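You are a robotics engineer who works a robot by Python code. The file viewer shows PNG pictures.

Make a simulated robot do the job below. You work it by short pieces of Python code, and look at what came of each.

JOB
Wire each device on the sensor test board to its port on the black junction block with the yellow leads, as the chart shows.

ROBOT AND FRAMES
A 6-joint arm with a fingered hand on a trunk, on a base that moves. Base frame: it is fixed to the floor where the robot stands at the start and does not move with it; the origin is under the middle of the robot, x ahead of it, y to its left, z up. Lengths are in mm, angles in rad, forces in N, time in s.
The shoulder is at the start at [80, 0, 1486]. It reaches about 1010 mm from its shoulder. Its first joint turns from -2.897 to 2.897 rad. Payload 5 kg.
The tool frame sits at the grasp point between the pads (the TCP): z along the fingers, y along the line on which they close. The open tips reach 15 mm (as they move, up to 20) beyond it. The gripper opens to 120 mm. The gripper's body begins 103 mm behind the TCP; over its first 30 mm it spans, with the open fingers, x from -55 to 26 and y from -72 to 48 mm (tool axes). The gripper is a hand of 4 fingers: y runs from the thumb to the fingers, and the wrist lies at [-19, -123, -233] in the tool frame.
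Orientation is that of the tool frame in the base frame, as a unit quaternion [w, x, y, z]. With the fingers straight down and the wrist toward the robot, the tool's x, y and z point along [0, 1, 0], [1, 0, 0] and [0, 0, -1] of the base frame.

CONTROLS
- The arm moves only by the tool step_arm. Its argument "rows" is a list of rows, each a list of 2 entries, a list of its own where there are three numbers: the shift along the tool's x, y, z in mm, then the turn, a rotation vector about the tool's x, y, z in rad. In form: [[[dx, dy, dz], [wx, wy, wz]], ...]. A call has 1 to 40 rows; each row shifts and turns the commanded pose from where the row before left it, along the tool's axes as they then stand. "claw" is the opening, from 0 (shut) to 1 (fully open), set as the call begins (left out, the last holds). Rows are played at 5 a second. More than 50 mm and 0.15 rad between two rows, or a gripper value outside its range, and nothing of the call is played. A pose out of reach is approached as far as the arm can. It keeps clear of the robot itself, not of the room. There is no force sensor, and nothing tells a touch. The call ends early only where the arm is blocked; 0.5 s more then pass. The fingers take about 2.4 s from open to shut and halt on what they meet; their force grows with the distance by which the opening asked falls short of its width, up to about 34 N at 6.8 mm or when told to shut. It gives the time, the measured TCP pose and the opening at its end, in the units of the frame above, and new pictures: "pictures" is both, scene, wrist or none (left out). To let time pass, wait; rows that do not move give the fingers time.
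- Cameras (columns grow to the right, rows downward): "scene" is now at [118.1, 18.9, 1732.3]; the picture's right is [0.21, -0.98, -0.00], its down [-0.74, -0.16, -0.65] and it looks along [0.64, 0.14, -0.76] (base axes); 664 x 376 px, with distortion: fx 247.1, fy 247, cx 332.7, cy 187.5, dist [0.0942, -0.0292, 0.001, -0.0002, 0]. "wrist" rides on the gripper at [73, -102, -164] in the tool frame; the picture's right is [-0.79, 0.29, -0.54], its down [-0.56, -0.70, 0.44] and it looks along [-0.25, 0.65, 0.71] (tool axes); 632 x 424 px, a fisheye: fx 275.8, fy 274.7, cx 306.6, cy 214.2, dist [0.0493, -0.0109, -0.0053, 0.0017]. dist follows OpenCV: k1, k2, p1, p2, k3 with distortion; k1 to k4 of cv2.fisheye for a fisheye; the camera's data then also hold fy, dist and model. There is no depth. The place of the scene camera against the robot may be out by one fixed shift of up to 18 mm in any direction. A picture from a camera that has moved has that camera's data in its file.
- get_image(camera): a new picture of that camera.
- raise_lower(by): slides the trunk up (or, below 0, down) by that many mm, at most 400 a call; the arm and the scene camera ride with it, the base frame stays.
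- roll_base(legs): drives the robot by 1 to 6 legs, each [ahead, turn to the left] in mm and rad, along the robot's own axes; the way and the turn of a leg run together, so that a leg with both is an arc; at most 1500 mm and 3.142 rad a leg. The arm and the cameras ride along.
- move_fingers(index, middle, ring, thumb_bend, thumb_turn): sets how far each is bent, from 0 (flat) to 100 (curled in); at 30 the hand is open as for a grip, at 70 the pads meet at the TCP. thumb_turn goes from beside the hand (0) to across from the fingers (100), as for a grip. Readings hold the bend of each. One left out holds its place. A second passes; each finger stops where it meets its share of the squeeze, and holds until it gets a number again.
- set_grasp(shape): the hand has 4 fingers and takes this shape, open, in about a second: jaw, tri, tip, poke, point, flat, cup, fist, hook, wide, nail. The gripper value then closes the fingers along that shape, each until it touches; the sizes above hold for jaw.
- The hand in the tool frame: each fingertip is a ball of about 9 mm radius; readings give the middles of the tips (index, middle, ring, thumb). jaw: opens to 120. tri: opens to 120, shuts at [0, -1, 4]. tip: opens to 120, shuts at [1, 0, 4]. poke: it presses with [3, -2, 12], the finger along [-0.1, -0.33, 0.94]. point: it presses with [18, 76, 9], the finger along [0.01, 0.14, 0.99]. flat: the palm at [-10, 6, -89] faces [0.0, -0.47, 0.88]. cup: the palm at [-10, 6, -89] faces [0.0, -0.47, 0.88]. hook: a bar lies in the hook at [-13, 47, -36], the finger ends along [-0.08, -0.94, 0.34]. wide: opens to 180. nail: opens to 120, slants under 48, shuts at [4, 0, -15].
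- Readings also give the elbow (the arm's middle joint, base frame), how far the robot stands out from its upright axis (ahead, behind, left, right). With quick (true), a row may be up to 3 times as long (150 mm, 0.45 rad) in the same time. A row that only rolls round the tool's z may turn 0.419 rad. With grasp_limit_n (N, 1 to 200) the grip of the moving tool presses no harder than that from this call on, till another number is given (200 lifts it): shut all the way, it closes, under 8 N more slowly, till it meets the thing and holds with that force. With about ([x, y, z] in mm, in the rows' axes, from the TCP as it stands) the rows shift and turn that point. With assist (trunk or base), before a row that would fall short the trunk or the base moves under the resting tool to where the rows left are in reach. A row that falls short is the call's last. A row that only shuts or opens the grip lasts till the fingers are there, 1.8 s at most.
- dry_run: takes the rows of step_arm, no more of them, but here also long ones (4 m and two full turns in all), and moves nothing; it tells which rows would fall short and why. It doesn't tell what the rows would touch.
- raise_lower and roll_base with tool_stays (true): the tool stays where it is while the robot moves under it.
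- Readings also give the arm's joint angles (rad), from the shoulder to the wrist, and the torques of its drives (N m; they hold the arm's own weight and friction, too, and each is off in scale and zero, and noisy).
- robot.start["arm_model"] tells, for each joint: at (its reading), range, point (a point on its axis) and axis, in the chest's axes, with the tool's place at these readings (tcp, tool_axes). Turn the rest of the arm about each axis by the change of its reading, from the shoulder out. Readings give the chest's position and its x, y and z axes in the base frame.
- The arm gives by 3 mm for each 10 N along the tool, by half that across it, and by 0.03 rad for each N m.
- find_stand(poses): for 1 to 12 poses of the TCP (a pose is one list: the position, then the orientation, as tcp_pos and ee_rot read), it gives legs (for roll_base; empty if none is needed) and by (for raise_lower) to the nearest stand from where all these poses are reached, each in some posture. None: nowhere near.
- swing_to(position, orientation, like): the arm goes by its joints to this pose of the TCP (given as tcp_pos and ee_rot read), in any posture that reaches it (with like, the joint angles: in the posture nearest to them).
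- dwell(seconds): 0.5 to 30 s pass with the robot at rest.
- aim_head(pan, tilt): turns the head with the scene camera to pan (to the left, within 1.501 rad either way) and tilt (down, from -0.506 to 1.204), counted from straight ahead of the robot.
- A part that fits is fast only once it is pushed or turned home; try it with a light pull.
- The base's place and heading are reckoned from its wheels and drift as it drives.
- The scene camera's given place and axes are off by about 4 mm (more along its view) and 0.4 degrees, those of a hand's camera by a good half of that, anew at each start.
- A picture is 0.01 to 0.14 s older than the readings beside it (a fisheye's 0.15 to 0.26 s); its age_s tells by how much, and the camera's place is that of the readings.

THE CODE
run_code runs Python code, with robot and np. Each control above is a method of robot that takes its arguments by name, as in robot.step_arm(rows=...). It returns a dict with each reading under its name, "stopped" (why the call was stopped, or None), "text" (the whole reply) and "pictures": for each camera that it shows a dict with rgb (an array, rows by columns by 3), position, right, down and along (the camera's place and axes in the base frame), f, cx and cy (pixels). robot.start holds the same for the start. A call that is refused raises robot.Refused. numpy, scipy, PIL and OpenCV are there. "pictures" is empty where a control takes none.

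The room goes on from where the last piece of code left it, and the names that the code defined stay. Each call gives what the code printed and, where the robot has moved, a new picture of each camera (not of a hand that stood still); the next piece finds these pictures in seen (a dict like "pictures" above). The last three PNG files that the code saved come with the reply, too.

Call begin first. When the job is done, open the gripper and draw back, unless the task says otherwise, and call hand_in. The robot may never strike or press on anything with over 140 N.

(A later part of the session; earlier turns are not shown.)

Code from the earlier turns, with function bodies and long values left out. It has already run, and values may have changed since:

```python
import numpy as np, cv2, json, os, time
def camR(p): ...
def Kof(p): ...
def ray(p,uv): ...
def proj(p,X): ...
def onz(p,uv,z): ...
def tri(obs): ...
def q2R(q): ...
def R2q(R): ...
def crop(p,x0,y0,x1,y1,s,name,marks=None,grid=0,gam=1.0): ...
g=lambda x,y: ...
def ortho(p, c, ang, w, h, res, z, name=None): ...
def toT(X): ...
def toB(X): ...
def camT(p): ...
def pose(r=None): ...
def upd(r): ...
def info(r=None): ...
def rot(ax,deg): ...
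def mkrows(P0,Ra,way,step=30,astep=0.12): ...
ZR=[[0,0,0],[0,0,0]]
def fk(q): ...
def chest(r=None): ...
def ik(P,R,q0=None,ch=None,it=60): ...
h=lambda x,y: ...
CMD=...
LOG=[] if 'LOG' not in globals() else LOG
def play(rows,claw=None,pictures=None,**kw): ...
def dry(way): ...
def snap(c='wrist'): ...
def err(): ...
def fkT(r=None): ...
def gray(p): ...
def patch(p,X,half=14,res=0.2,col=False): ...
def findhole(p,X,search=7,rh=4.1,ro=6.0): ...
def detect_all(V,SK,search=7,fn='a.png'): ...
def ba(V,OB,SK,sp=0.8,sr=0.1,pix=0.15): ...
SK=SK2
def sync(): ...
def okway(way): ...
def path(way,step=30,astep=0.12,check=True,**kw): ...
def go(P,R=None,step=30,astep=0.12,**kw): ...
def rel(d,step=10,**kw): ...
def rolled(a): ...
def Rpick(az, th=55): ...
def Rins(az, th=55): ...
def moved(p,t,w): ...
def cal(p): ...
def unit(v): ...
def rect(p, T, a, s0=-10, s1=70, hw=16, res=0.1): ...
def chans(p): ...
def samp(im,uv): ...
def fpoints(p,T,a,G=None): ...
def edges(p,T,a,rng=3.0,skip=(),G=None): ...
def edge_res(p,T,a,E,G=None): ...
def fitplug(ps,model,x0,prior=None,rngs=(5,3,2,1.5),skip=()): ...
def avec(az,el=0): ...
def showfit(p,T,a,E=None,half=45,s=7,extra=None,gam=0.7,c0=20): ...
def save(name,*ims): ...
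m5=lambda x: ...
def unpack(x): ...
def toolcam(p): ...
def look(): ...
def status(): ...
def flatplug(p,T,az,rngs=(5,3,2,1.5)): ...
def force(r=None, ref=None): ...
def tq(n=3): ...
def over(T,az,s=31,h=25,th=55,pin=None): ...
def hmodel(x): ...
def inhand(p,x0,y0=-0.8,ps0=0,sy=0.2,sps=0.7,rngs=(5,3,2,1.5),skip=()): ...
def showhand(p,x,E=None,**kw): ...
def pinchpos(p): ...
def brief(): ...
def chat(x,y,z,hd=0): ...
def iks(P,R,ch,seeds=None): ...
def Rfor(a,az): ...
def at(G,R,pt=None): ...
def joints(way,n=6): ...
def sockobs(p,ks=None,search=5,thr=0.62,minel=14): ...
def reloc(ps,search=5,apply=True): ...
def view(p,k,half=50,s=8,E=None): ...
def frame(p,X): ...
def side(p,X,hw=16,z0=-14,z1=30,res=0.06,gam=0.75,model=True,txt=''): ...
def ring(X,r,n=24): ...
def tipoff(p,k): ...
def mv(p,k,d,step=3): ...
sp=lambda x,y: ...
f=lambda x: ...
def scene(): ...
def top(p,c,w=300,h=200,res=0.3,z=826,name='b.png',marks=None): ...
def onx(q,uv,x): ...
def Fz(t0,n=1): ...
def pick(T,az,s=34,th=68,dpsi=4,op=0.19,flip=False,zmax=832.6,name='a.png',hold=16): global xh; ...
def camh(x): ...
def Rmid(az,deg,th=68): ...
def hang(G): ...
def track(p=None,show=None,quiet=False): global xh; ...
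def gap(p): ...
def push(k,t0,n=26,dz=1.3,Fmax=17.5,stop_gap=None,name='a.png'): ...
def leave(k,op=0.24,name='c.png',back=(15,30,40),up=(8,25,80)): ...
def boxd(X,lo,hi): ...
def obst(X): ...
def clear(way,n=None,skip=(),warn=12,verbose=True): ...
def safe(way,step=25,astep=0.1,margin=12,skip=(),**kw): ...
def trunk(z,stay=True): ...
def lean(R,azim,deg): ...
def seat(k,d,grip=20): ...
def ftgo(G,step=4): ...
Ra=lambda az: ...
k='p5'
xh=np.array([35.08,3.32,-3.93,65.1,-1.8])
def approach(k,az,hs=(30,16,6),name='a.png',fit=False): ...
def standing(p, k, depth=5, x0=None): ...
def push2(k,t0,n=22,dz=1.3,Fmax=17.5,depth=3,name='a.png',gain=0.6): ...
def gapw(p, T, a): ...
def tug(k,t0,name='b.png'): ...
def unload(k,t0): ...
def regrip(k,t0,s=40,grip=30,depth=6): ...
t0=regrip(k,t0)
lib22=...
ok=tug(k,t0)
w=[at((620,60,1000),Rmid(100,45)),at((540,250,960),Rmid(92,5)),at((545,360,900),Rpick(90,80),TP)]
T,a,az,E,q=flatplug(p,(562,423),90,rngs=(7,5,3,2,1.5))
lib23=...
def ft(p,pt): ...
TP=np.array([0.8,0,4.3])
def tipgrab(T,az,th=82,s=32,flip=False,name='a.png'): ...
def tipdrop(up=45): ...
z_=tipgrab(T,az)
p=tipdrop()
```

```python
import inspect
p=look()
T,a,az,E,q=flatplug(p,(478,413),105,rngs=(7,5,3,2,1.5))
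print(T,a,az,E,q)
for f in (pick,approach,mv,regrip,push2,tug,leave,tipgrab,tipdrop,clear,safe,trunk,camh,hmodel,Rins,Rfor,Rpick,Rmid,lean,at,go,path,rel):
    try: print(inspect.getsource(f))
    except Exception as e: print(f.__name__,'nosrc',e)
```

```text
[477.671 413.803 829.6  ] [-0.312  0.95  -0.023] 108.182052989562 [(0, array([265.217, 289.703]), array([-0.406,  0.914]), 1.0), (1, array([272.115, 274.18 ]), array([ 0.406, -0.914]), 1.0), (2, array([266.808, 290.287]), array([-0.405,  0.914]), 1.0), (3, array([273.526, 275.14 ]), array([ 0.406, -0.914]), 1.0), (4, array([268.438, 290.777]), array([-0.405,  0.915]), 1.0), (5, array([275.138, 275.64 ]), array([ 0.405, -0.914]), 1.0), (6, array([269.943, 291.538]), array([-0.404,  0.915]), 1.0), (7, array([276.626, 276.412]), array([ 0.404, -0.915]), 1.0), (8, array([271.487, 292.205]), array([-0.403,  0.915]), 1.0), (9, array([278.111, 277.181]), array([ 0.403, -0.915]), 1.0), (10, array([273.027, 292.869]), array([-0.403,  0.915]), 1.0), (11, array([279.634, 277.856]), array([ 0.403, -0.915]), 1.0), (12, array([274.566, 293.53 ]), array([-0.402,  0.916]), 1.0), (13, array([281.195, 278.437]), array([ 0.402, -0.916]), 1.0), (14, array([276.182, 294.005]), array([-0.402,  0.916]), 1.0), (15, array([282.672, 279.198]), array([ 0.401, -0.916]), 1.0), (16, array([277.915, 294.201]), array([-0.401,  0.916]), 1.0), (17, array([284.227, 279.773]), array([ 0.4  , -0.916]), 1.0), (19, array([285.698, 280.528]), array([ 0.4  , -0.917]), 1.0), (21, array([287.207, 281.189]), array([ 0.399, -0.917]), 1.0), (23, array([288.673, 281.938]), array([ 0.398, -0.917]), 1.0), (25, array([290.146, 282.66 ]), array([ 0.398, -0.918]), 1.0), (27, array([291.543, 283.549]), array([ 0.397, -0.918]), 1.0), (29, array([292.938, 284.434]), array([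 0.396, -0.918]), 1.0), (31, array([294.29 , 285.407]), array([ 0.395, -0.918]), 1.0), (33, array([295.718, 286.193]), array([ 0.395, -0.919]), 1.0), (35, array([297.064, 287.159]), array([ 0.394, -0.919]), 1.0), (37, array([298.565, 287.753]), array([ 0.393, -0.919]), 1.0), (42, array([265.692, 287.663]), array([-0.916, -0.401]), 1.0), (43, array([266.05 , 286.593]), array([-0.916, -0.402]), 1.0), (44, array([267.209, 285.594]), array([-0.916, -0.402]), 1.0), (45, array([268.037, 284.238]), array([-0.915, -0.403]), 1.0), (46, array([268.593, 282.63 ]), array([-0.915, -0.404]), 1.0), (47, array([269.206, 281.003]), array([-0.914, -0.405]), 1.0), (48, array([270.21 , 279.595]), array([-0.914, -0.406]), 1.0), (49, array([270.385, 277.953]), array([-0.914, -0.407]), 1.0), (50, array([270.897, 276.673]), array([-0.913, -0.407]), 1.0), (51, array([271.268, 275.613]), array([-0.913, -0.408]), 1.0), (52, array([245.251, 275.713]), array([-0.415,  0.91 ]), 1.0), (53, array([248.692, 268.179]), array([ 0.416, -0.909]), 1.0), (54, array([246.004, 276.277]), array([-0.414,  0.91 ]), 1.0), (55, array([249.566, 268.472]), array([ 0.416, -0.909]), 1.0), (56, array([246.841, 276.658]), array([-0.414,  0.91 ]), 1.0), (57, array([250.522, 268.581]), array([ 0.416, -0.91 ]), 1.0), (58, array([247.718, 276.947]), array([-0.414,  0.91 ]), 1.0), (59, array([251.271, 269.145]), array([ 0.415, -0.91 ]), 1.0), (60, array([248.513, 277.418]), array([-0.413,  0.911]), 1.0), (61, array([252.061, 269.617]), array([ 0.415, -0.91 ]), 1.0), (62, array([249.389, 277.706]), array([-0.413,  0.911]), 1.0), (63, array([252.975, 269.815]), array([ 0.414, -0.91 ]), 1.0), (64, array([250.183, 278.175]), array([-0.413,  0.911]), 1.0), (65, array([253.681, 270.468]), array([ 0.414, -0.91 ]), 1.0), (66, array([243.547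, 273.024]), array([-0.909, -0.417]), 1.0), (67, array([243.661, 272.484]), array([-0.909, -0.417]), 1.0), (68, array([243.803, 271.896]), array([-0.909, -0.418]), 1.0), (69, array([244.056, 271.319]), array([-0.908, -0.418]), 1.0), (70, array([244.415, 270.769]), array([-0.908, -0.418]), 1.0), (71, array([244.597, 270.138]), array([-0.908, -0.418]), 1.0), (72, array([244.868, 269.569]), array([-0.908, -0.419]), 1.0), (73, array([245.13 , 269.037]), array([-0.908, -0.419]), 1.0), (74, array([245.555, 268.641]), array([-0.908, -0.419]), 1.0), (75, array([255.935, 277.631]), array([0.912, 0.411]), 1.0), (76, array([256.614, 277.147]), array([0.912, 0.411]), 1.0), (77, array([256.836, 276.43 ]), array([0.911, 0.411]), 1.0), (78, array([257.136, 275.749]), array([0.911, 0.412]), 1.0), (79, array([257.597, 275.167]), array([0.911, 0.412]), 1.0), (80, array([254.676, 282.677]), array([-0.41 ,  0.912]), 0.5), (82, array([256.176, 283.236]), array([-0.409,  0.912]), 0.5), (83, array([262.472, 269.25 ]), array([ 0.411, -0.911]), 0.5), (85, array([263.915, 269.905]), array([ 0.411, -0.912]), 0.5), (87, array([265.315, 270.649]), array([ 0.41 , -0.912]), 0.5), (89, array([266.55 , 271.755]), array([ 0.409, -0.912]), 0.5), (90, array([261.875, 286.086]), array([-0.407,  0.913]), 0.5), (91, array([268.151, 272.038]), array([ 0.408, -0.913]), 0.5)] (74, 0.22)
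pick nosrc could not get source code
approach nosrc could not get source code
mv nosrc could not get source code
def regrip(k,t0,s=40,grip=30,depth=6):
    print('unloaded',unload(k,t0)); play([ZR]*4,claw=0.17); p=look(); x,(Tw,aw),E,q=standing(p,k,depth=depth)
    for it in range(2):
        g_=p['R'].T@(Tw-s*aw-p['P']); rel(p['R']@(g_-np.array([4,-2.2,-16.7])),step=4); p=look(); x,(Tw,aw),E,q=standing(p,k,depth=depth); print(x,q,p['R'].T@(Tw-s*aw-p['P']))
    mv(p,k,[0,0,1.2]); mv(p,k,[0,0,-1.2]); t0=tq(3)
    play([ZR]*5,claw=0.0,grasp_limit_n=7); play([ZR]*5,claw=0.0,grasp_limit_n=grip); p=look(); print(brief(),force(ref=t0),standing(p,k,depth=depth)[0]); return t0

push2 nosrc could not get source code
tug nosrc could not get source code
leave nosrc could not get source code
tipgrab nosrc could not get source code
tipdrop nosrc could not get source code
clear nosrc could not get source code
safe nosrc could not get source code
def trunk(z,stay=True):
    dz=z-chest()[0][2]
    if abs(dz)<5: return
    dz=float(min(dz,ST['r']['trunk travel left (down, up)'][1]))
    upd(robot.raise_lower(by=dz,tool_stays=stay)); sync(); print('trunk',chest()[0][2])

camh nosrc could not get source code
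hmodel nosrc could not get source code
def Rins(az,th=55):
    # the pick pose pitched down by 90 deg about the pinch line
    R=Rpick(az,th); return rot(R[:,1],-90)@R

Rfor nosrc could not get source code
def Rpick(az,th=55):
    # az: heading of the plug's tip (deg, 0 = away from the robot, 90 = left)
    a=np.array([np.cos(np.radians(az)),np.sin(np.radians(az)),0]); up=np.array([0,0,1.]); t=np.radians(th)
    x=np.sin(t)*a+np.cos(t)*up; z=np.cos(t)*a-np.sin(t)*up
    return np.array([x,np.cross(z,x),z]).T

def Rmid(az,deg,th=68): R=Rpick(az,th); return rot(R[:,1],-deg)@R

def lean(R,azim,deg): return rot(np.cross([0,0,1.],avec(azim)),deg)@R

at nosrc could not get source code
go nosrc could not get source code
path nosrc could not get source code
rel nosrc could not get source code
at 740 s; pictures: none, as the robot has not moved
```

```python
import glob,re
fs=sorted(glob.glob('lib*.py'),key=lambda s:int(re.sub(r'\D','',s) or 0))
defs={}
import ast
for f in fs:
    src=open(f).read()
    try: tr=ast.parse(src)
    except Exception as e: print(f,e); continue
    for n in tr.body:
        if isinstance(n,ast.FunctionDef): defs[n.name]=(f,ast.get_source_segment(src,n))
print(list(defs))
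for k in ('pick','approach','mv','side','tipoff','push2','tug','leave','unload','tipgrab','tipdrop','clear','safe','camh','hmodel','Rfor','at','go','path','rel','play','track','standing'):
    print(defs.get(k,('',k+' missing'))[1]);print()
```

```text
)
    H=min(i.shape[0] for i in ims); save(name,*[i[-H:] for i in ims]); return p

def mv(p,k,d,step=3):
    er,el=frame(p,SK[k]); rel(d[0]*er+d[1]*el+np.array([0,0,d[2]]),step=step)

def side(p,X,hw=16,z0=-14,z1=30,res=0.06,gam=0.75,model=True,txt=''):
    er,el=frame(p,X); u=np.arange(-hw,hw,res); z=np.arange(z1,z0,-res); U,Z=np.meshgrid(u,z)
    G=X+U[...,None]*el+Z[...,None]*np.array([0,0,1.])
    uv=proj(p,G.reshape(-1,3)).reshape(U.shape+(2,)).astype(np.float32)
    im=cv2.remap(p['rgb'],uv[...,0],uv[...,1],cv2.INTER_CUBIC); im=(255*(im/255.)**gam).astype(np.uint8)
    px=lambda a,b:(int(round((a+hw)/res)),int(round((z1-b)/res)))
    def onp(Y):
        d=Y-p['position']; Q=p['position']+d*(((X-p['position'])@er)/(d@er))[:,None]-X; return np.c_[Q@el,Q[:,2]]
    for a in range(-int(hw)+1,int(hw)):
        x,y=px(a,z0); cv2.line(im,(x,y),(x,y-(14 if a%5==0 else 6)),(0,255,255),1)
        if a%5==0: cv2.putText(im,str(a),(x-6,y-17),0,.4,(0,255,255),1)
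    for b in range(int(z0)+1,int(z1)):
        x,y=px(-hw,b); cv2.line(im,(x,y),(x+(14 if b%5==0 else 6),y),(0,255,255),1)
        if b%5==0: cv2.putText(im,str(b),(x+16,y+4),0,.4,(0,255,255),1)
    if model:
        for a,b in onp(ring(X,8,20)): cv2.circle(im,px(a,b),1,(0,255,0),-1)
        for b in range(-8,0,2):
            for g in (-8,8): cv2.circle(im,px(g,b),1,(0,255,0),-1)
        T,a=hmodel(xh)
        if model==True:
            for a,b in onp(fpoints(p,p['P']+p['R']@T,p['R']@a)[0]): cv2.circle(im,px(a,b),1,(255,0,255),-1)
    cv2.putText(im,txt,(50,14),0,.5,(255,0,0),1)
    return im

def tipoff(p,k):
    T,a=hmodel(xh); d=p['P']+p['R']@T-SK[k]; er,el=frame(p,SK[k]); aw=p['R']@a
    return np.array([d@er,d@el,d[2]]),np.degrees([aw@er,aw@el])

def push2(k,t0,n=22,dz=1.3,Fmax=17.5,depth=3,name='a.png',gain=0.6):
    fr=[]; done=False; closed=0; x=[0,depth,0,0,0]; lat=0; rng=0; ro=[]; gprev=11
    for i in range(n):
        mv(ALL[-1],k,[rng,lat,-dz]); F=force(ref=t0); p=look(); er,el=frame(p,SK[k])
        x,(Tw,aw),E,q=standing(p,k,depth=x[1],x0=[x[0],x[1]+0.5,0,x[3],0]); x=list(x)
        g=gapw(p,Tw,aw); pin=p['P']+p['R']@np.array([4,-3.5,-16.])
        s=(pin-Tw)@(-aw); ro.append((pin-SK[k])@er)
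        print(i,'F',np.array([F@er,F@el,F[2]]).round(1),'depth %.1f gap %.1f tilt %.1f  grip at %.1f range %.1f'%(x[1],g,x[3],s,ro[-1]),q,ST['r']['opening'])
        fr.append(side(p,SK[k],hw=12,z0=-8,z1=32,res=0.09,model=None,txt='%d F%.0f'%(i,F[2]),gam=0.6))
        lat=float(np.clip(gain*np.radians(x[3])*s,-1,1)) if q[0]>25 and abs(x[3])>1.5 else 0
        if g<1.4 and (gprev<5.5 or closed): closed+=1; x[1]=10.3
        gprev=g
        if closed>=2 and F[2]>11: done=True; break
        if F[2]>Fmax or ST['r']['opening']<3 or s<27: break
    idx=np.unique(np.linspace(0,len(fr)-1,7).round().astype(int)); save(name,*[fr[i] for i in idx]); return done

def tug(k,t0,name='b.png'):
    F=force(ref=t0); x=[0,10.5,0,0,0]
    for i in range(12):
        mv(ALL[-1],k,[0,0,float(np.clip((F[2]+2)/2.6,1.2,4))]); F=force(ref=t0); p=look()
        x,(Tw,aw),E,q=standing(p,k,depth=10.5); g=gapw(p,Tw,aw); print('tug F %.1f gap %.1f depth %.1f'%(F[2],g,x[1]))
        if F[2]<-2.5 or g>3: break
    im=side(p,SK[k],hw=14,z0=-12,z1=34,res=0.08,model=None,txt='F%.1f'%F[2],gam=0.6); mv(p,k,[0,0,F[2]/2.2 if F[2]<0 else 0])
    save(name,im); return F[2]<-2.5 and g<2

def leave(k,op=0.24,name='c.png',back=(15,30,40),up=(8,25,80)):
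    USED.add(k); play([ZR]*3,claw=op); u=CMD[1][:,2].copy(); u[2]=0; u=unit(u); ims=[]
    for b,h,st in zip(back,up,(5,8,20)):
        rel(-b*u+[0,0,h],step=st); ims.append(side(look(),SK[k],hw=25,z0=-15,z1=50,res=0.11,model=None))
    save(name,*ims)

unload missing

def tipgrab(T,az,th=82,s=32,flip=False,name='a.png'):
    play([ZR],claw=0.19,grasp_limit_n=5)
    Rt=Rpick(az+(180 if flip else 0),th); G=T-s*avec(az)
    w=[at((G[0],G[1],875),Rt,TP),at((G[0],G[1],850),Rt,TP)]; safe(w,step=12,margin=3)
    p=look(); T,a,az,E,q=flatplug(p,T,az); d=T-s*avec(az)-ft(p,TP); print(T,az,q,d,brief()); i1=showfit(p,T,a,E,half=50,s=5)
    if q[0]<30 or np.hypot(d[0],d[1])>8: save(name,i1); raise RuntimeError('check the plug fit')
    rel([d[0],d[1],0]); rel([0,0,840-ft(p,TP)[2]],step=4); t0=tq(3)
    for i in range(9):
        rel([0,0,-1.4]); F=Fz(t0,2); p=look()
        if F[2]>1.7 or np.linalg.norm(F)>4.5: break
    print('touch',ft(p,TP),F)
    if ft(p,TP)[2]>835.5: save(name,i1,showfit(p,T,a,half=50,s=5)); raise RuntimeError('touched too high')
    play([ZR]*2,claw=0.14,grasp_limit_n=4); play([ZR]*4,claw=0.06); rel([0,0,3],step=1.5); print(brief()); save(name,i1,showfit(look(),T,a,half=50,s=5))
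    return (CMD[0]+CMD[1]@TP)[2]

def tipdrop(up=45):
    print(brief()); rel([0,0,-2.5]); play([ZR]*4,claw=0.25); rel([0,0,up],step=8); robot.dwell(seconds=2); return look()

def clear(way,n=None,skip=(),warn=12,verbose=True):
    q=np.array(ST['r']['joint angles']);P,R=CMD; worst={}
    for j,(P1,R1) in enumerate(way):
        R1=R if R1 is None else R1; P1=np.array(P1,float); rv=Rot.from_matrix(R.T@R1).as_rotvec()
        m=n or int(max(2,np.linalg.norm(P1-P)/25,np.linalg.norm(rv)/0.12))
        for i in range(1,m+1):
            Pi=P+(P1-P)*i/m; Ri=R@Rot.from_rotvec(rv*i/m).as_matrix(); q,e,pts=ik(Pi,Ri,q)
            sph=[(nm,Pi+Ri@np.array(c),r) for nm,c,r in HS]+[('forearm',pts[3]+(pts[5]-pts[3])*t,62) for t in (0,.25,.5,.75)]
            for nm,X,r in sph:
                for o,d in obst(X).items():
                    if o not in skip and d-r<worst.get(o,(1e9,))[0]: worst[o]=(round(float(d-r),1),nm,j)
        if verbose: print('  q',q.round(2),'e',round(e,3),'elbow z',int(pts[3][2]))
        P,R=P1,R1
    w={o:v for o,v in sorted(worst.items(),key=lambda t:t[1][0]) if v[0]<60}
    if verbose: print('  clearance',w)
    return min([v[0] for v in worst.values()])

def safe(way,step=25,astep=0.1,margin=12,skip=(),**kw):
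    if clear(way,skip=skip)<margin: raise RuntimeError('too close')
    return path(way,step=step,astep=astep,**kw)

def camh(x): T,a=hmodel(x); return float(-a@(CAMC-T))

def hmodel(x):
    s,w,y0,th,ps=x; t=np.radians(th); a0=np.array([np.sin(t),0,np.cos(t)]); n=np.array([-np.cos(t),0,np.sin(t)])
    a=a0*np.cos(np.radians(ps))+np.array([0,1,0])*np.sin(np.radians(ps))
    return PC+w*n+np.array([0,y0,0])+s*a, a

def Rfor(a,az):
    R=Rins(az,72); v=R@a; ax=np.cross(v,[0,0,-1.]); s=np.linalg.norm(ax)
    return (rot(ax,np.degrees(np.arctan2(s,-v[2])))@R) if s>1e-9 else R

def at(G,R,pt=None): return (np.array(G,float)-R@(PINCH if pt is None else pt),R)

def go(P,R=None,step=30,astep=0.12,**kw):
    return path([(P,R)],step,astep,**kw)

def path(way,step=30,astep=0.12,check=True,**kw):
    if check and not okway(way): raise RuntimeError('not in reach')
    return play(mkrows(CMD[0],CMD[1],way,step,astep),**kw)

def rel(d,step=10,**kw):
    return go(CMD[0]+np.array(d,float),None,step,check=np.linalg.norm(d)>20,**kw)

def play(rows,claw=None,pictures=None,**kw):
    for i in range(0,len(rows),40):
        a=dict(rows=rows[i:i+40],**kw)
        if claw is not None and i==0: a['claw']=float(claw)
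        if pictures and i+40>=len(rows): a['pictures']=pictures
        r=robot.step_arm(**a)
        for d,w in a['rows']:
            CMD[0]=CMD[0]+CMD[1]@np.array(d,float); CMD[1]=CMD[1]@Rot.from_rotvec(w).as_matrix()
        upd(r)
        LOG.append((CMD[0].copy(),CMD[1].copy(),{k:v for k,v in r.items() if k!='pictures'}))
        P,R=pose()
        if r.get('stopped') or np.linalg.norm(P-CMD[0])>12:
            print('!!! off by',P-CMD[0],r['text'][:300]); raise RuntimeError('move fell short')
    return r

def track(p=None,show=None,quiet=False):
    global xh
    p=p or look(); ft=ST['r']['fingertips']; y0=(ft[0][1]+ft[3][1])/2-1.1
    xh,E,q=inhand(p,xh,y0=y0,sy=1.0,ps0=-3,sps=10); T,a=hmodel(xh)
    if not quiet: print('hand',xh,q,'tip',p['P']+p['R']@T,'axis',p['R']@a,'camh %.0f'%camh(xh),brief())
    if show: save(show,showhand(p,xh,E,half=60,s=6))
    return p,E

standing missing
at 740 s; pictures: none, as the robot has not moved
```

```python
s=scene(); save('a.png',s['rgb']); top(s,(720,0),w=700,h=1100,res=1.1,z=826) if False else None
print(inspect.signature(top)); print(defs['top'][1]); print(brief())
```

```text
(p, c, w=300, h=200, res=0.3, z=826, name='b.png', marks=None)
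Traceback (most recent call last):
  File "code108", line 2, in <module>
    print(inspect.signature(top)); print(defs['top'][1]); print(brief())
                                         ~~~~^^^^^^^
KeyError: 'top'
at 740 s; pictures: a.png
```

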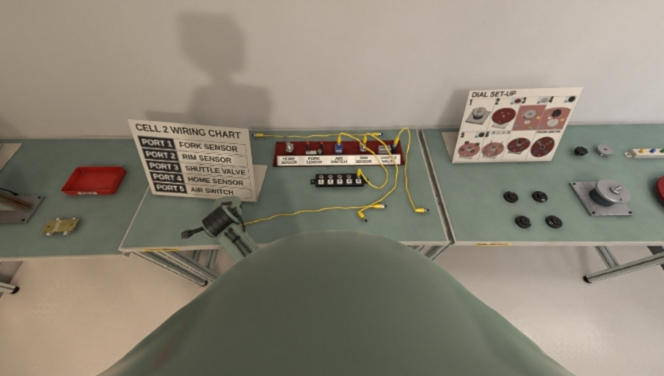

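```python
TB,azB=T.copy(),az
rel([0,0,15]); upd(robot.set_grasp(shape='nail')); play([ZR],claw=0.19)
G=np.array([TB[0],TB[1],875.])-34*avec(azB)
w=[at(G,Rpick(azB+4,65)),at(G-[0,0,42],Rpick(azB+4,65))]
print(clear(w))
safe(w[:1],step=12,margin=5)
pick(TB,azB,th=65,dpsi=4)
```

```text
q [-0.6   0.08  0.    1.55  0.26 -0.9   0.27] e 0.001 elbow z 1082
  q [-0.6   0.09  0.    1.41  0.29 -0.78  0.23] e 0.0 elbow z 1083
  clearance {'table': (2.4, 'rpip', 1), 'chart': (41.2, 'knuckR', 1)}
2.4
  q [-0.6   0.08  0.    1.55  0.26 -0.9   0.27] e 0.001 elbow z 1082
  clearance {'table': (44.4, 'rpip', 0)}
plug [476.941 412.696 829.6  ] 107.40251606322583 (71, 0.19) [  0.105  -2.847 -18.199]
touch 5 [-0.631 -0.078  3.257] contact z 831.0 [489.263 380.556 831.543] open 22.4 idx [4.1, 19.6, -14.8] thumb [3.4, -20.8, -17.2]
hand [34.714  2.15  -3.468 64.706 -1.323] (81, 0.19) tip [474.964 410.262 836.019] axis [-0.394  0.919 -0.005] camh 35 open 8.7 idx [5.5, 12.7, -14.3] thumb [2.6, -17.2, -17.7]
hand [34.718  2.162 -3.462 64.669 -1.309] (81, 0.2) tip [474.976 410.269 835.985] axis [-0.394  0.919 -0.006] camh 35 open 8.7 idx [5.5, 12.7, -14.3] thumb [2.6, -17.2, -17.7]
at 758 s; pictures: scene, wrist, a.png
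```

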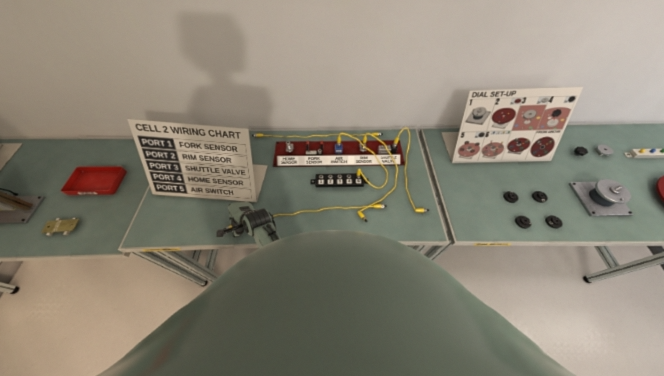

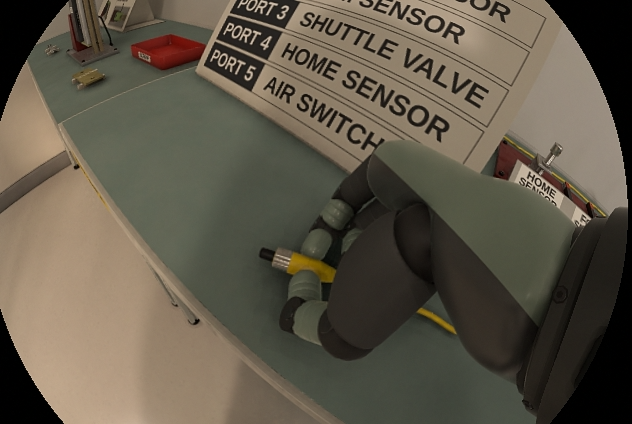

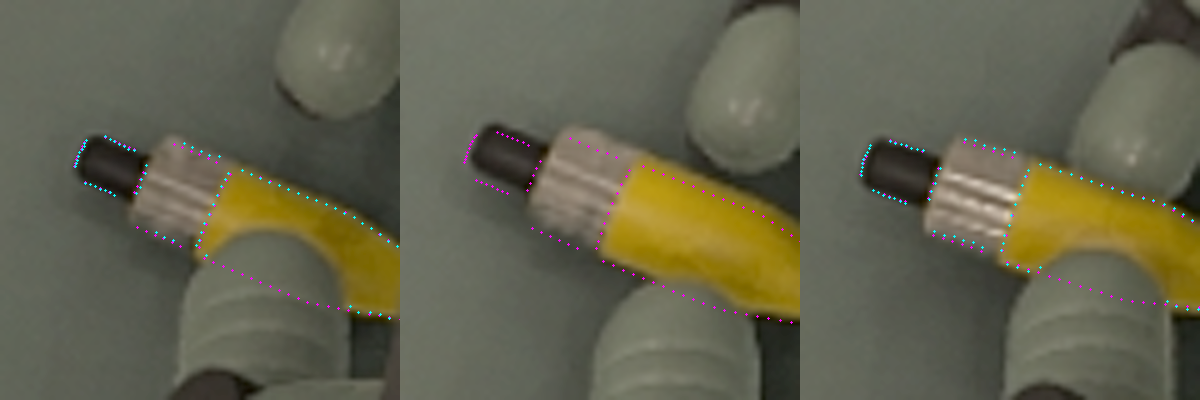

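```python
s=scene(); top(s,(700,0),w=1000,h=640,res=0.9,z=826)
print(xh, chest()[0])
# how lead D was lifted earlier
for i,(P,R,r) in enumerate(LOG):
    if P[2]>1150: print(i,P.round(0),R[:,2].round(2),np.array(r['joint angles']).round(2))
```

```text
[34.718  2.162 -3.462 64.669 -1.309] [  -1.309   -0.368 1487.2  ]
14 [ 580.   60. 1480.] [0. 1. 0.] [ 0.22  0.47  0.    2.18  0.14 -2.01 -0.11]
15 [ 607.  -72. 1188.] [ 0.  0. -1.] [ 0.22  0.47  0.    2.18  0.14 -2.01 -0.11]
16 [ 580.   60. 1480.] [ 0.  1. -0.] [ 0.43  0.57  0.    2.18  1.37 -1.49  1.19]
17 [ 579.   61. 1445.] [ 0.14  0.89 -0.43] [ 0.43  0.56  0.    2.19  1.38 -1.48  0.4 ]
18 [ 630.   23. 1419.] [ 0.85  0.36 -0.39] [ 0.43  0.56  0.    2.19  1.37 -1.49 -1.25]
19 [ 601.   45. 1504.] [0.14 0.89 0.43] [ 0.43  0.56  0.    2.19  1.37 -1.49  1.98]
179 [ 688. -136. 1271.] [ 0.4  -0.84 -0.36] [-0.    0.27  0.    2.11 -0.48 -1.16 -0.98]
180 [ 609. -184. 1373.] [ 0.4  -0.84 -0.36] [ 0.14  0.36  0.    2.42 -0.3  -1.51 -1.21]
181 [ 609. -184. 1408.] [ 0.4  -0.84 -0.36] [ 0.14  0.61  0.    2.44 -0.3  -1.77 -1.29]
182 [ 503. -175. 1397.] [-0.12 -0.92 -0.36] [-0.15  0.37  0.    2.42 -1.1  -1.7  -1.  ]
183 [ 626. -242. 1307.] [ 0.09 -0.93 -0.36] [ 0.11  0.29  0.    2.11 -0.7  -1.28 -0.86]
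184 [ 764. -227. 1157.] [ 0.3  -0.88 -0.36] [ 0.13  0.34  0.    1.55 -0.65 -0.74 -0.68]
223 [ 644.  223. 1271.] [ 0.07 -0.38 -0.92] [-0.56  0.76  0.    1.87 -0.61 -2.01 -0.19]
240 [ 587.  136. 1292.] [ 0.16 -0.89 -0.43] [-0.73  0.54  0.    1.99 -1.26 -1.77 -0.66]
241 [ 582.  136. 1412.] [ 0.16 -0.89 -0.43] [-0.73  0.78  0.    2.02 -1.33 -1.85 -0.92]
242 [ 623.  262. 1407.] [ 0.24 -0.87 -0.43] [-0.85  0.9   0.    1.66 -1.29 -1.79 -0.69]
243 [ 611.   17. 1229.] [ 0.25 -0.87 -0.43] [-0.46  0.29  0.    2.17 -0.96 -1.54 -0.71]
244 [ 649. -163. 1152.] [ 0.31 -0.85 -0.43] [ 0.05  0.14  0.    2.1  -0.5  -1.11 -0.87]
at 758 s; pictures: b.png
```

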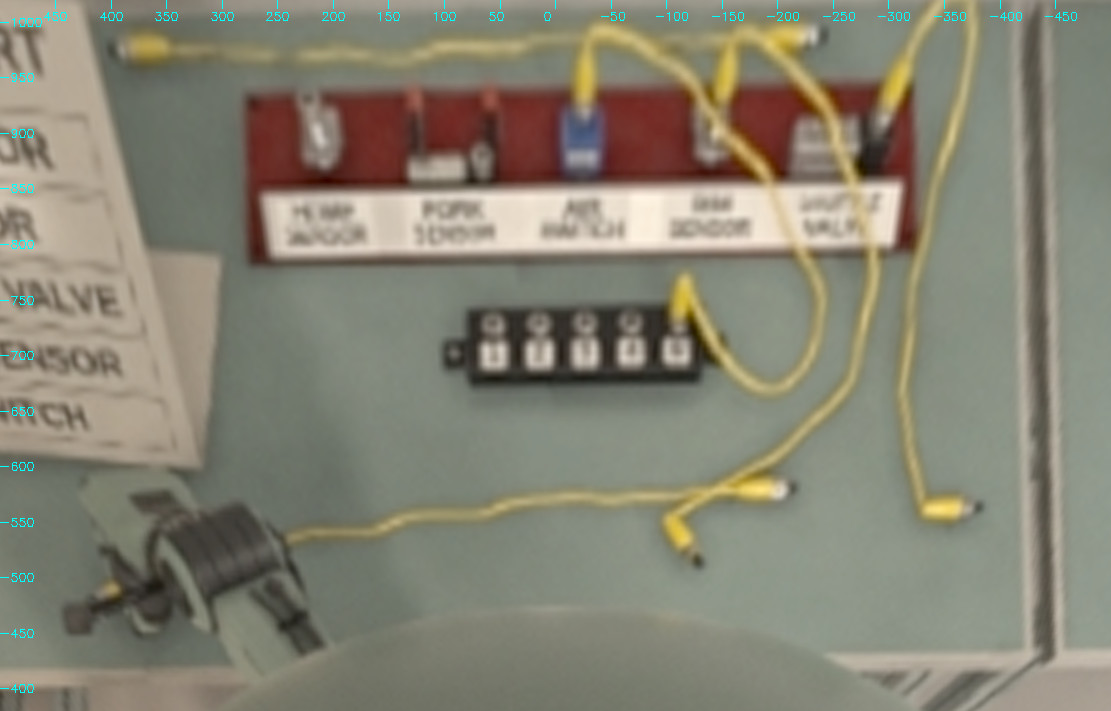

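```python
Th,ah=hmodel(xh)
w=[at((480,405,920),Rpick(110,65),Th),at((540,300,1080),Rmid(105,40,65),Th),at((570,250,1250),Rfor(ah,102),Th)]
safe(w,step=30,astep=0.12,margin=0)
s=scene(); top(s,(700,0),w=1000,h=640,res=1.3,z=826); track()
```

```text
q [-0.58  0.07  0.    1.69  0.22 -1.03  0.34] e 0.0 elbow z 1083
  q [-0.68  0.33  0.    2.   -0.46 -1.76  0.11] e 0.0 elbow z 1114
  q [-0.89  0.61  0.    1.77 -1.32 -1.8  -0.49] e 0.0 elbow z 1176
  clearance {'table': (35.5, 'rpip', 0), 'chart': (58.0, 'knuckR', 0)}
hand [35.909  5.17  -3.737 80.702  2.274] (66, 0.17) tip [ 571.083  256.019 1249.657] axis [ 0.002  0.286 -0.958] camh -3 open 6.3 idx [5.1, 10.5, -14.2] thumb [5.7, -15.7, -16.1]
at 763 s; pictures: scene, wrist, b.png
```

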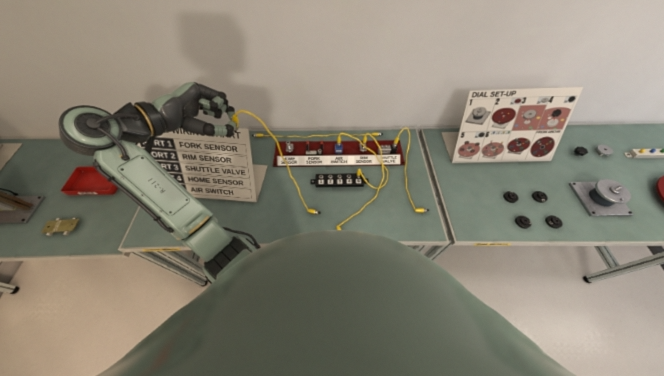

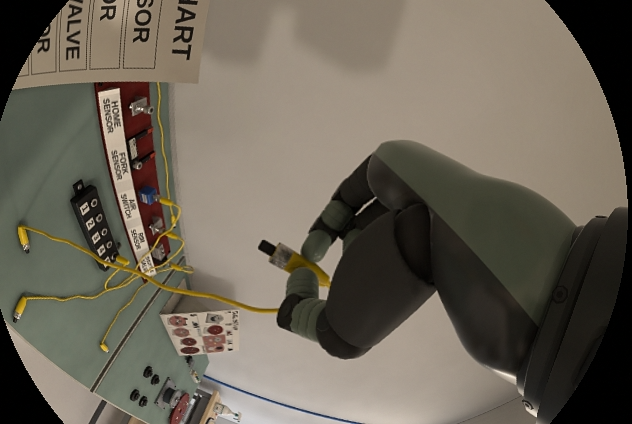

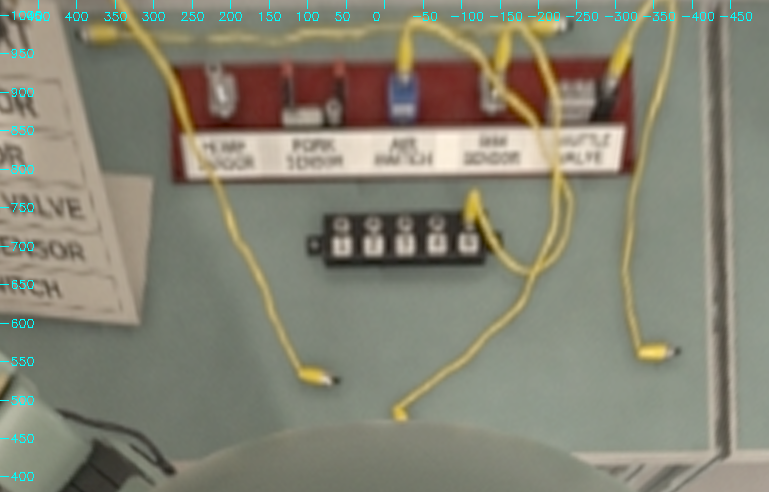

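```python
R0=CMD[1].copy(); Th,ah=hmodel(xh)
w=[at((560,260,1370),R0,Th),at((505,430,1385),R0,Th)]
safe(w,step=22,astep=0.1,margin=0); robot.dwell(seconds=1.5)
p=look(); s=scene(); track(p)
save('a.png',cv2.resize(s['rgb'][60:300,100:450],None,fx=3,fy=3,interpolation=cv2.INTER_CUBIC))
```

```text
q [-0.9   0.82  0.    1.81 -1.4  -1.86 -0.74] e 0.0 elbow z 1238
  q [-1.14  1.05  0.    1.3  -1.48 -1.97 -0.43] e 0.0 elbow z 1319
  clearance {}
hand [35.357  5.344 -3.93  81.518  0.211] (66, 0.11) tip [ 505.269  430.328 1384.908] axis [-0.036  0.293 -0.956] camh -9 open 6.0 idx [5.1, 10.5, -14.2] thumb [3.7, -16.0, -16.3]
at 769 s; pictures: scene, wrist, a.png
```

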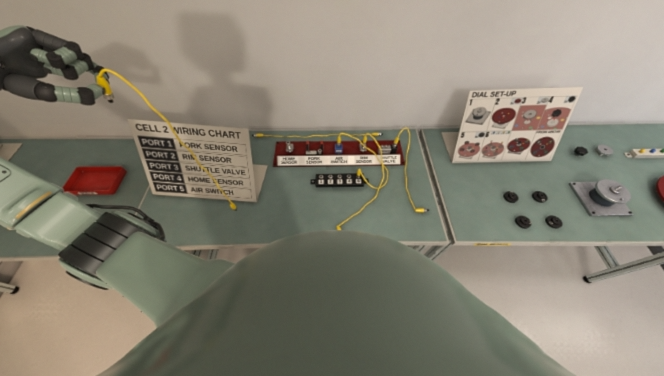

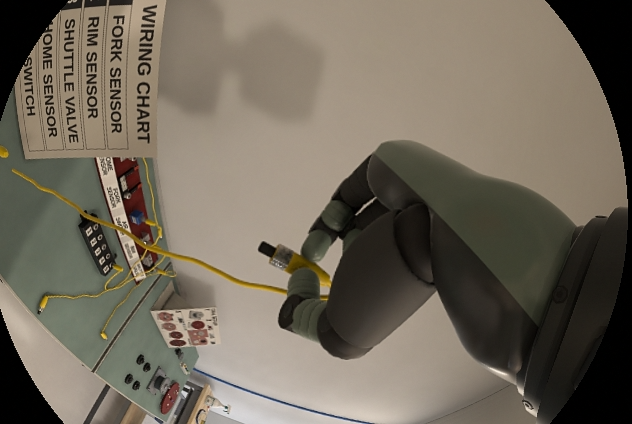

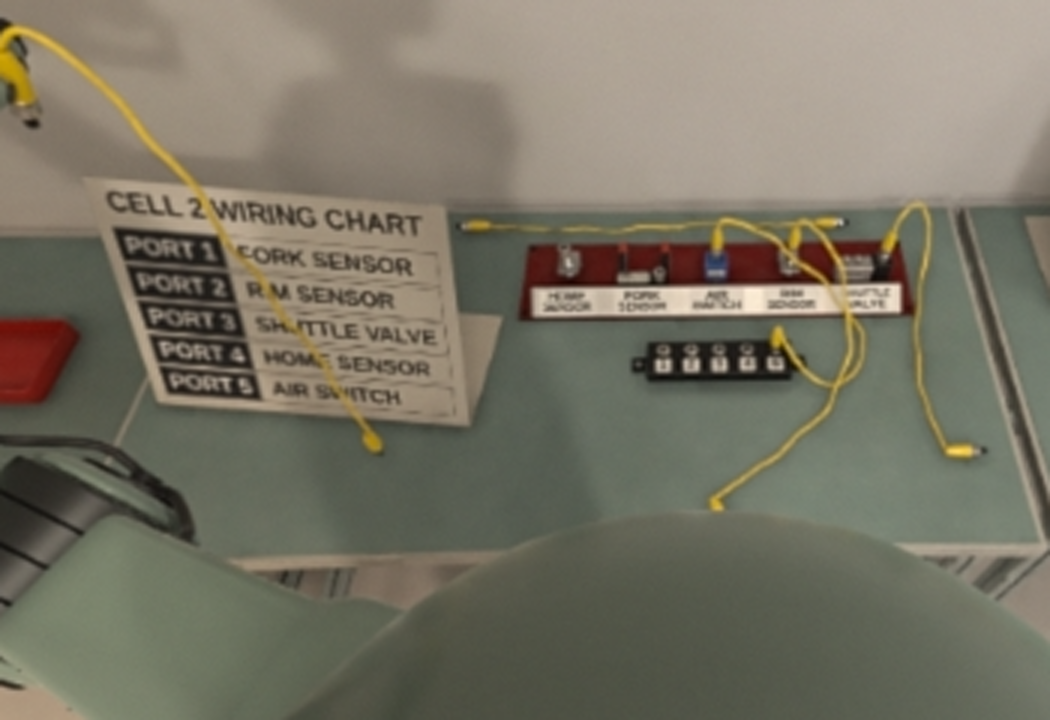

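```python
print([onz(s,(230,209),z).round(0) for z in (840,860,880)])
Th,ah=hmodel(xh)
w=[at((510,425,1335),R0,Th),at((512,385,1305),R0,Th),at((520,300,1270),R0,Th),at((535,220,1225),R0,Th)]
safe(w,step=14,astep=0.1,margin=0)
s=scene(); top(s,(650,100),w=900,h=540,res=1.1,z=826)
```

```text
[array([557., 410., 840.]), array([547., 401., 860.]), array([536., 392., 880.])]
  q [-1.13  0.97  0.    1.32 -1.45 -1.95 -0.36] e 0.0 elbow z 1287
  q [-1.09  0.85  0.    1.48 -1.44 -1.93 -0.41] e 0.0 elbow z 1245
  q [-1.01  0.66  0.    1.76 -1.42 -1.88 -0.51] e 0.0 elbow z 1188
  q [-0.89  0.48  0.    1.93 -1.33 -1.81 -0.52] e 0.0 elbow z 1143
  clearance {}
at 778 s; pictures: scene, wrist, b.png
```

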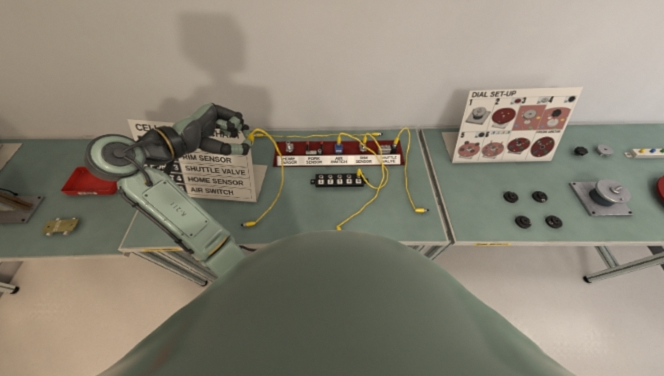

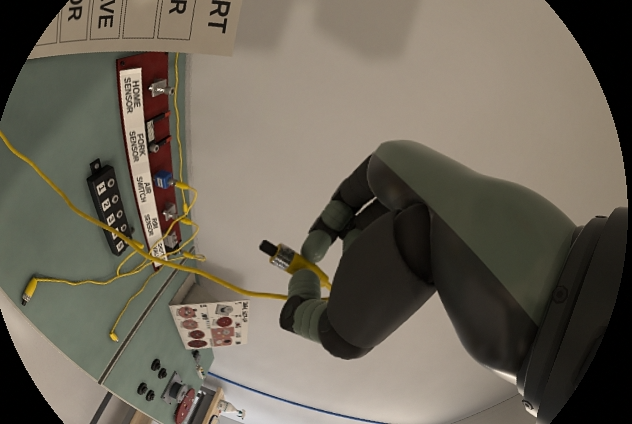

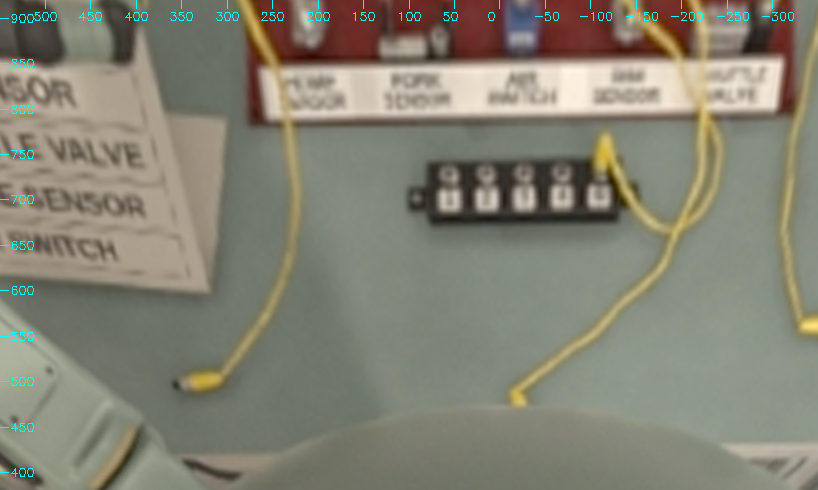

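```python
track(); Th,ah=hmodel(xh); th_=xh[3]
w=[at((570,120,1090),Rmid(102,65,th_),Th),at((625,120,960),Rmid(102,25,th_),Th),at((650,200,880),Rpick(104,th_-4),Th)]
safe(w,step=25,astep=0.1,margin=5)
s=scene(); top(s,(650,100),w=900,h=540,res=1.1,z=826); track()
```

```text
hand [34.429  6.458 -3.542 87.971 -0.446] (64, 0.19) tip [ 534.12   224.297 1224.537] axis [-0.071  0.394 -0.916] camh -29 open 5.7 idx [5.1, 10.5, -14.2] thumb [3.4, -15.5, -15.2]
  q [-0.66  0.21  0.    1.92 -1.13 -1.57 -0.31] e 0.0 elbow z 1095
  q [-0.3   0.19  0.    1.78 -0.38 -1.33 -0.08] e 0.0 elbow z 1092
  q [-0.19  0.26  0.    1.41  0.13 -1.03 -0.05] e 0.0 elbow z 1102
  clearance {}
hand [35.827  6.009 -3.709 84.86  -2.503] (69, 0.15) tip [648.219 203.109 878.082] axis [-0.277  0.961  0.018] camh -23 open 4.6 idx [5.1, 10.5, -14.1] thumb [4.0, -15.7, -16.3]
at 783 s; pictures: scene, wrist, b.png
```

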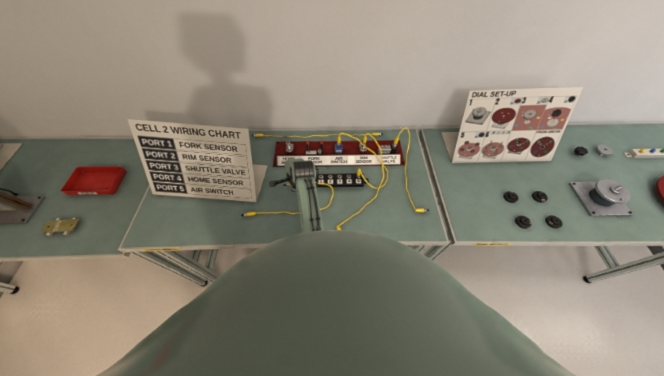

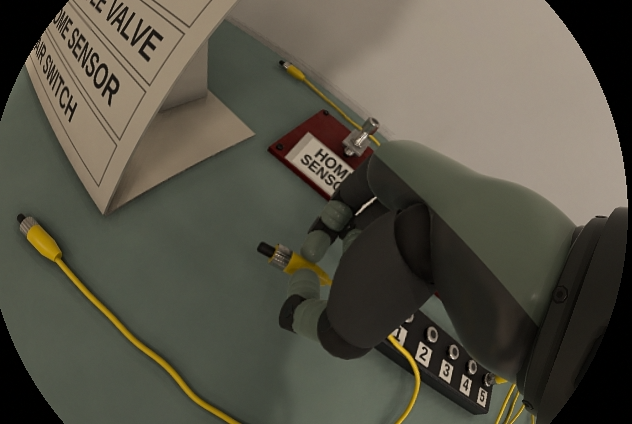

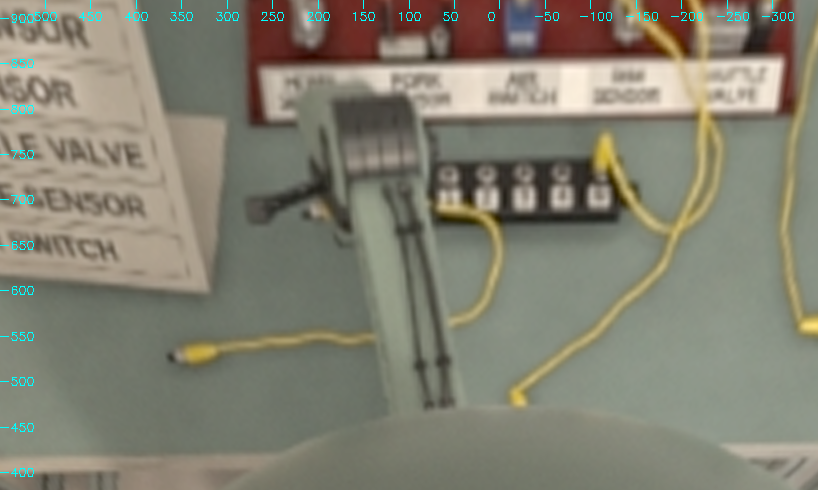

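```python
Th,ah=hmodel(xh)
go(*at((630,210,845),CMD[1],Th),step=10); p=look(); print(pinchpos(p),brief())
t0=tq(2)
rel([0,0,835.5-pinchpos(p)[2]],step=4)
for i in range(4):
    rel([0,0,-1.4]); F=Fz(t0,2); print(F)
    if F[2]>1.7: break
p=look(); print(pinchpos(p))
play([ZR]*3,claw=0.19,grasp_limit_n=5); rel([0,0,22],step=8); robot.dwell(seconds=1)
p=look(); T,a,az,E,q=flatplug(p,(630,210),105,rngs=(7,5,3,2,1.5)); print(T,az,q); save('a.png',showfit(p,T,a,E,half=60,s=5))
```

```text
[641.792 176.57  850.66 ] open 4.6 idx [5.1, 10.5, -14.1] thumb [4.0, -15.7, -16.3]
[0.84  0.613 1.919]
[643.706 177.339 835.942]
[631.859 201.517 829.6  ] 177.86365345010262 (15, 0.12)
at 791 s; pictures: scene, wrist, a.png
```

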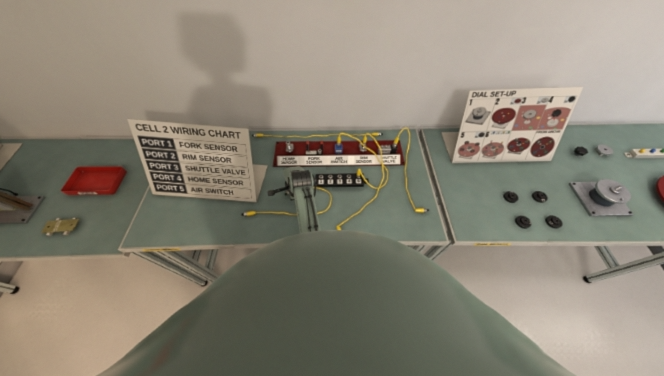

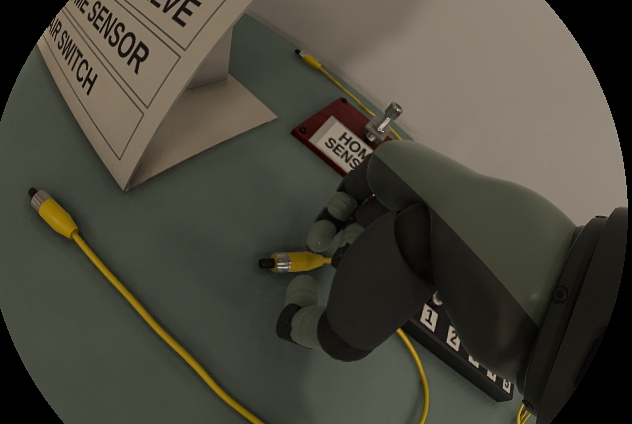

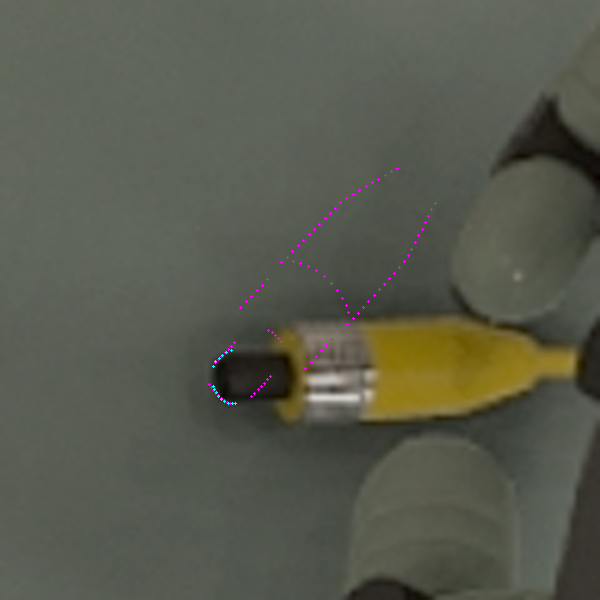

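```python
def pxplug(p,tip,rear):
    A=onz(p,tip,829.6);B=onz(p,rear,830.5); az=np.degrees(np.arctan2(*(A-B)[1::-1]))
    return flatplug(p,A[:2],az,rngs=(4,3,2,1.5))
T,a,az,E,q=pxplug(p,(259,264),(324,261)); print(T,az,q); save('a.png',showfit(p,T,a,E,half=60,s=5))
G=np.array([T[0],T[1],850.])-34*avec(az)
clear([at(G,Rpick(az+4,62)),at(G-[0,0,19],Rpick(az+4,62))])
```

```text
[632.71  203.095 829.6  ] 136.95476522125588 (77, 0.19)
  q [-0.01  0.8   0.    0.27  0.89 -1.13 -1.14] e 0.001 elbow z 1229
  q [-0.01  0.68  0.    0.49  0.84 -1.18 -1.05] e 0.036 elbow z 1237
  clearance {'table': (-2.3, 'rpip', 1), 'block': (35.9, 'palm2', 1), 'board': (39.6, 'knuckR', 1), 'p1': (42.7, 'palm2', 1), 'strip': (55.7, 'knuckR', 1)}
at 791 s; pictures: a.png
```

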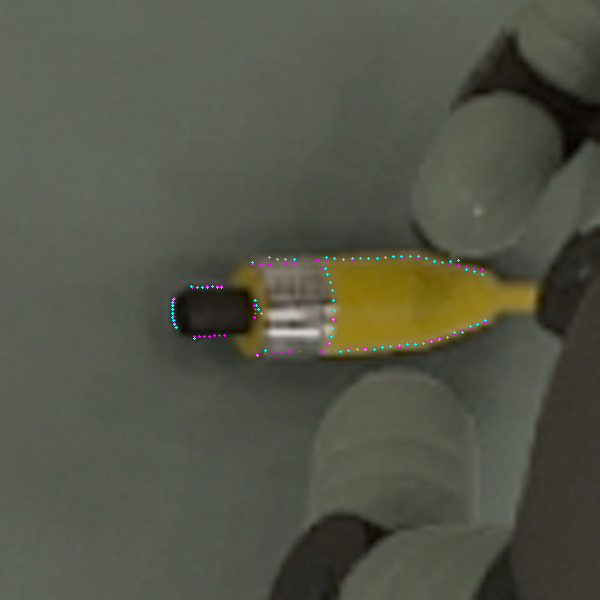

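```python
TB,azB=T.copy(),az
rel([0,0,20]); trunk(1380)
G=np.array([TB[0],TB[1],865.])-34*avec(azB)
w=[at(G,Rpick(azB+4,65)),at(G-[0,0,33],Rpick(azB+4,65))]
clear(w)
x0=np.array([34.7,2.1,-3.5,66,-1.3]); T0,a0=hmodel(x0)
for azi in (105,115,125):
    print(azi); clear([at((700,200,930),Rmid(azi,45,66),T0),at((800,130,960),Rfor(a0,azi),T0),at(SK['fork']+[0,0,60],Rfor(a0,azi),T0),at(SK['fork']+[0,0,-10],Rfor(a0,azi),T0)],skip=('fork',))
```

```text
trunk 1381.0
  q [-0.02  0.55  0.    1.12  0.75 -1.51 -0.7 ] e 0.0 elbow z 1055
  q [-0.02  0.56  0.    1.01  0.75 -1.44 -0.77] e 0.0 elbow z 1057
  clearance {'table': (1.4, 'rpip', 1), 'block': (41.3, 'palm2', 1), 'board': (42.1, 'knuckR', 1), 'p1': (48.8, 'palm2', 1), 'strip': (56.5, 'knuckR', 1)}
105
  q [-0.38  0.47  0.    1.6  -0.37 -1.44 -0.08] e 0.0 elbow z 1036
  q [-0.47  0.66  0.    1.08 -1.15 -1.18 -0.05] e 0.0 elbow z 1082
  q [-0.34  0.76  0.    0.75 -1.23 -0.97  0.13] e 0.0 elbow z 1113
  q [-0.34  0.99  0.    0.06 -1.57 -0.88  0.7 ] e 0.022 elbow z 1151
  clearance {'chart': (9.8, 'wrist', 2), 'strip': (15.5, 'thumbIP', 3), 'home': (18.2, 'palm', 3), 'table': (31.0, 'cam', 3), 'board': (41.5, 'thumbIP', 3)}
115
  q [-0.34  0.46  0.    1.63 -0.24 -1.39 -0.26] e 0.0 elbow z 1033
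  q [-0.44  0.55  0.    1.27 -1.02 -1.04 -0.24] e 0.0 elbow z 1055
  q [-0.31  0.63  0.    0.99 -1.08 -0.82 -0.11] e 0.0 elbow z 1075
  q [-0.31  0.69  0.    0.68 -1.32 -0.73  0.23] e 0.001 elbow z 1090
  clearance {'strip': (15.5, 'thumbIP', 3), 'home': (22.0, 'palm', 3), 'chart': (29.9, 'wrist', 2), 'table': (31.0, 'cam', 3), 'board': (41.5, 'thumbIP', 3)}
125
  q [-0.3   0.46  0.    1.63 -0.09 -1.36 -0.45] e 0.0 elbow z 1032
  q [-0.4   0.47  0.    1.41 -0.84 -0.9  -0.44] e 0.0 elbow z 1035
  q [-0.26  0.54  0.    1.14 -0.87 -0.68 -0.37] e 0.0 elbow z 1052
  q [-0.26  0.57  0.    0.89 -1.13 -0.55 -0.04] e 0.0 elbow z 1059
  clearance {'strip': (15.5, 'thumbIP', 3), 'home': (29.3, 'palm', 3), 'table': (31.0, 'cam', 3), 'board': (41.5, 'thumbIP', 3), 'chart': (55.3, 'knuckI', 0), 'block': (55.6, 'cam', 3), 'air': (56.5, 'thumbIP', 3)}
at 794 s; pictures: scene, wrist
```

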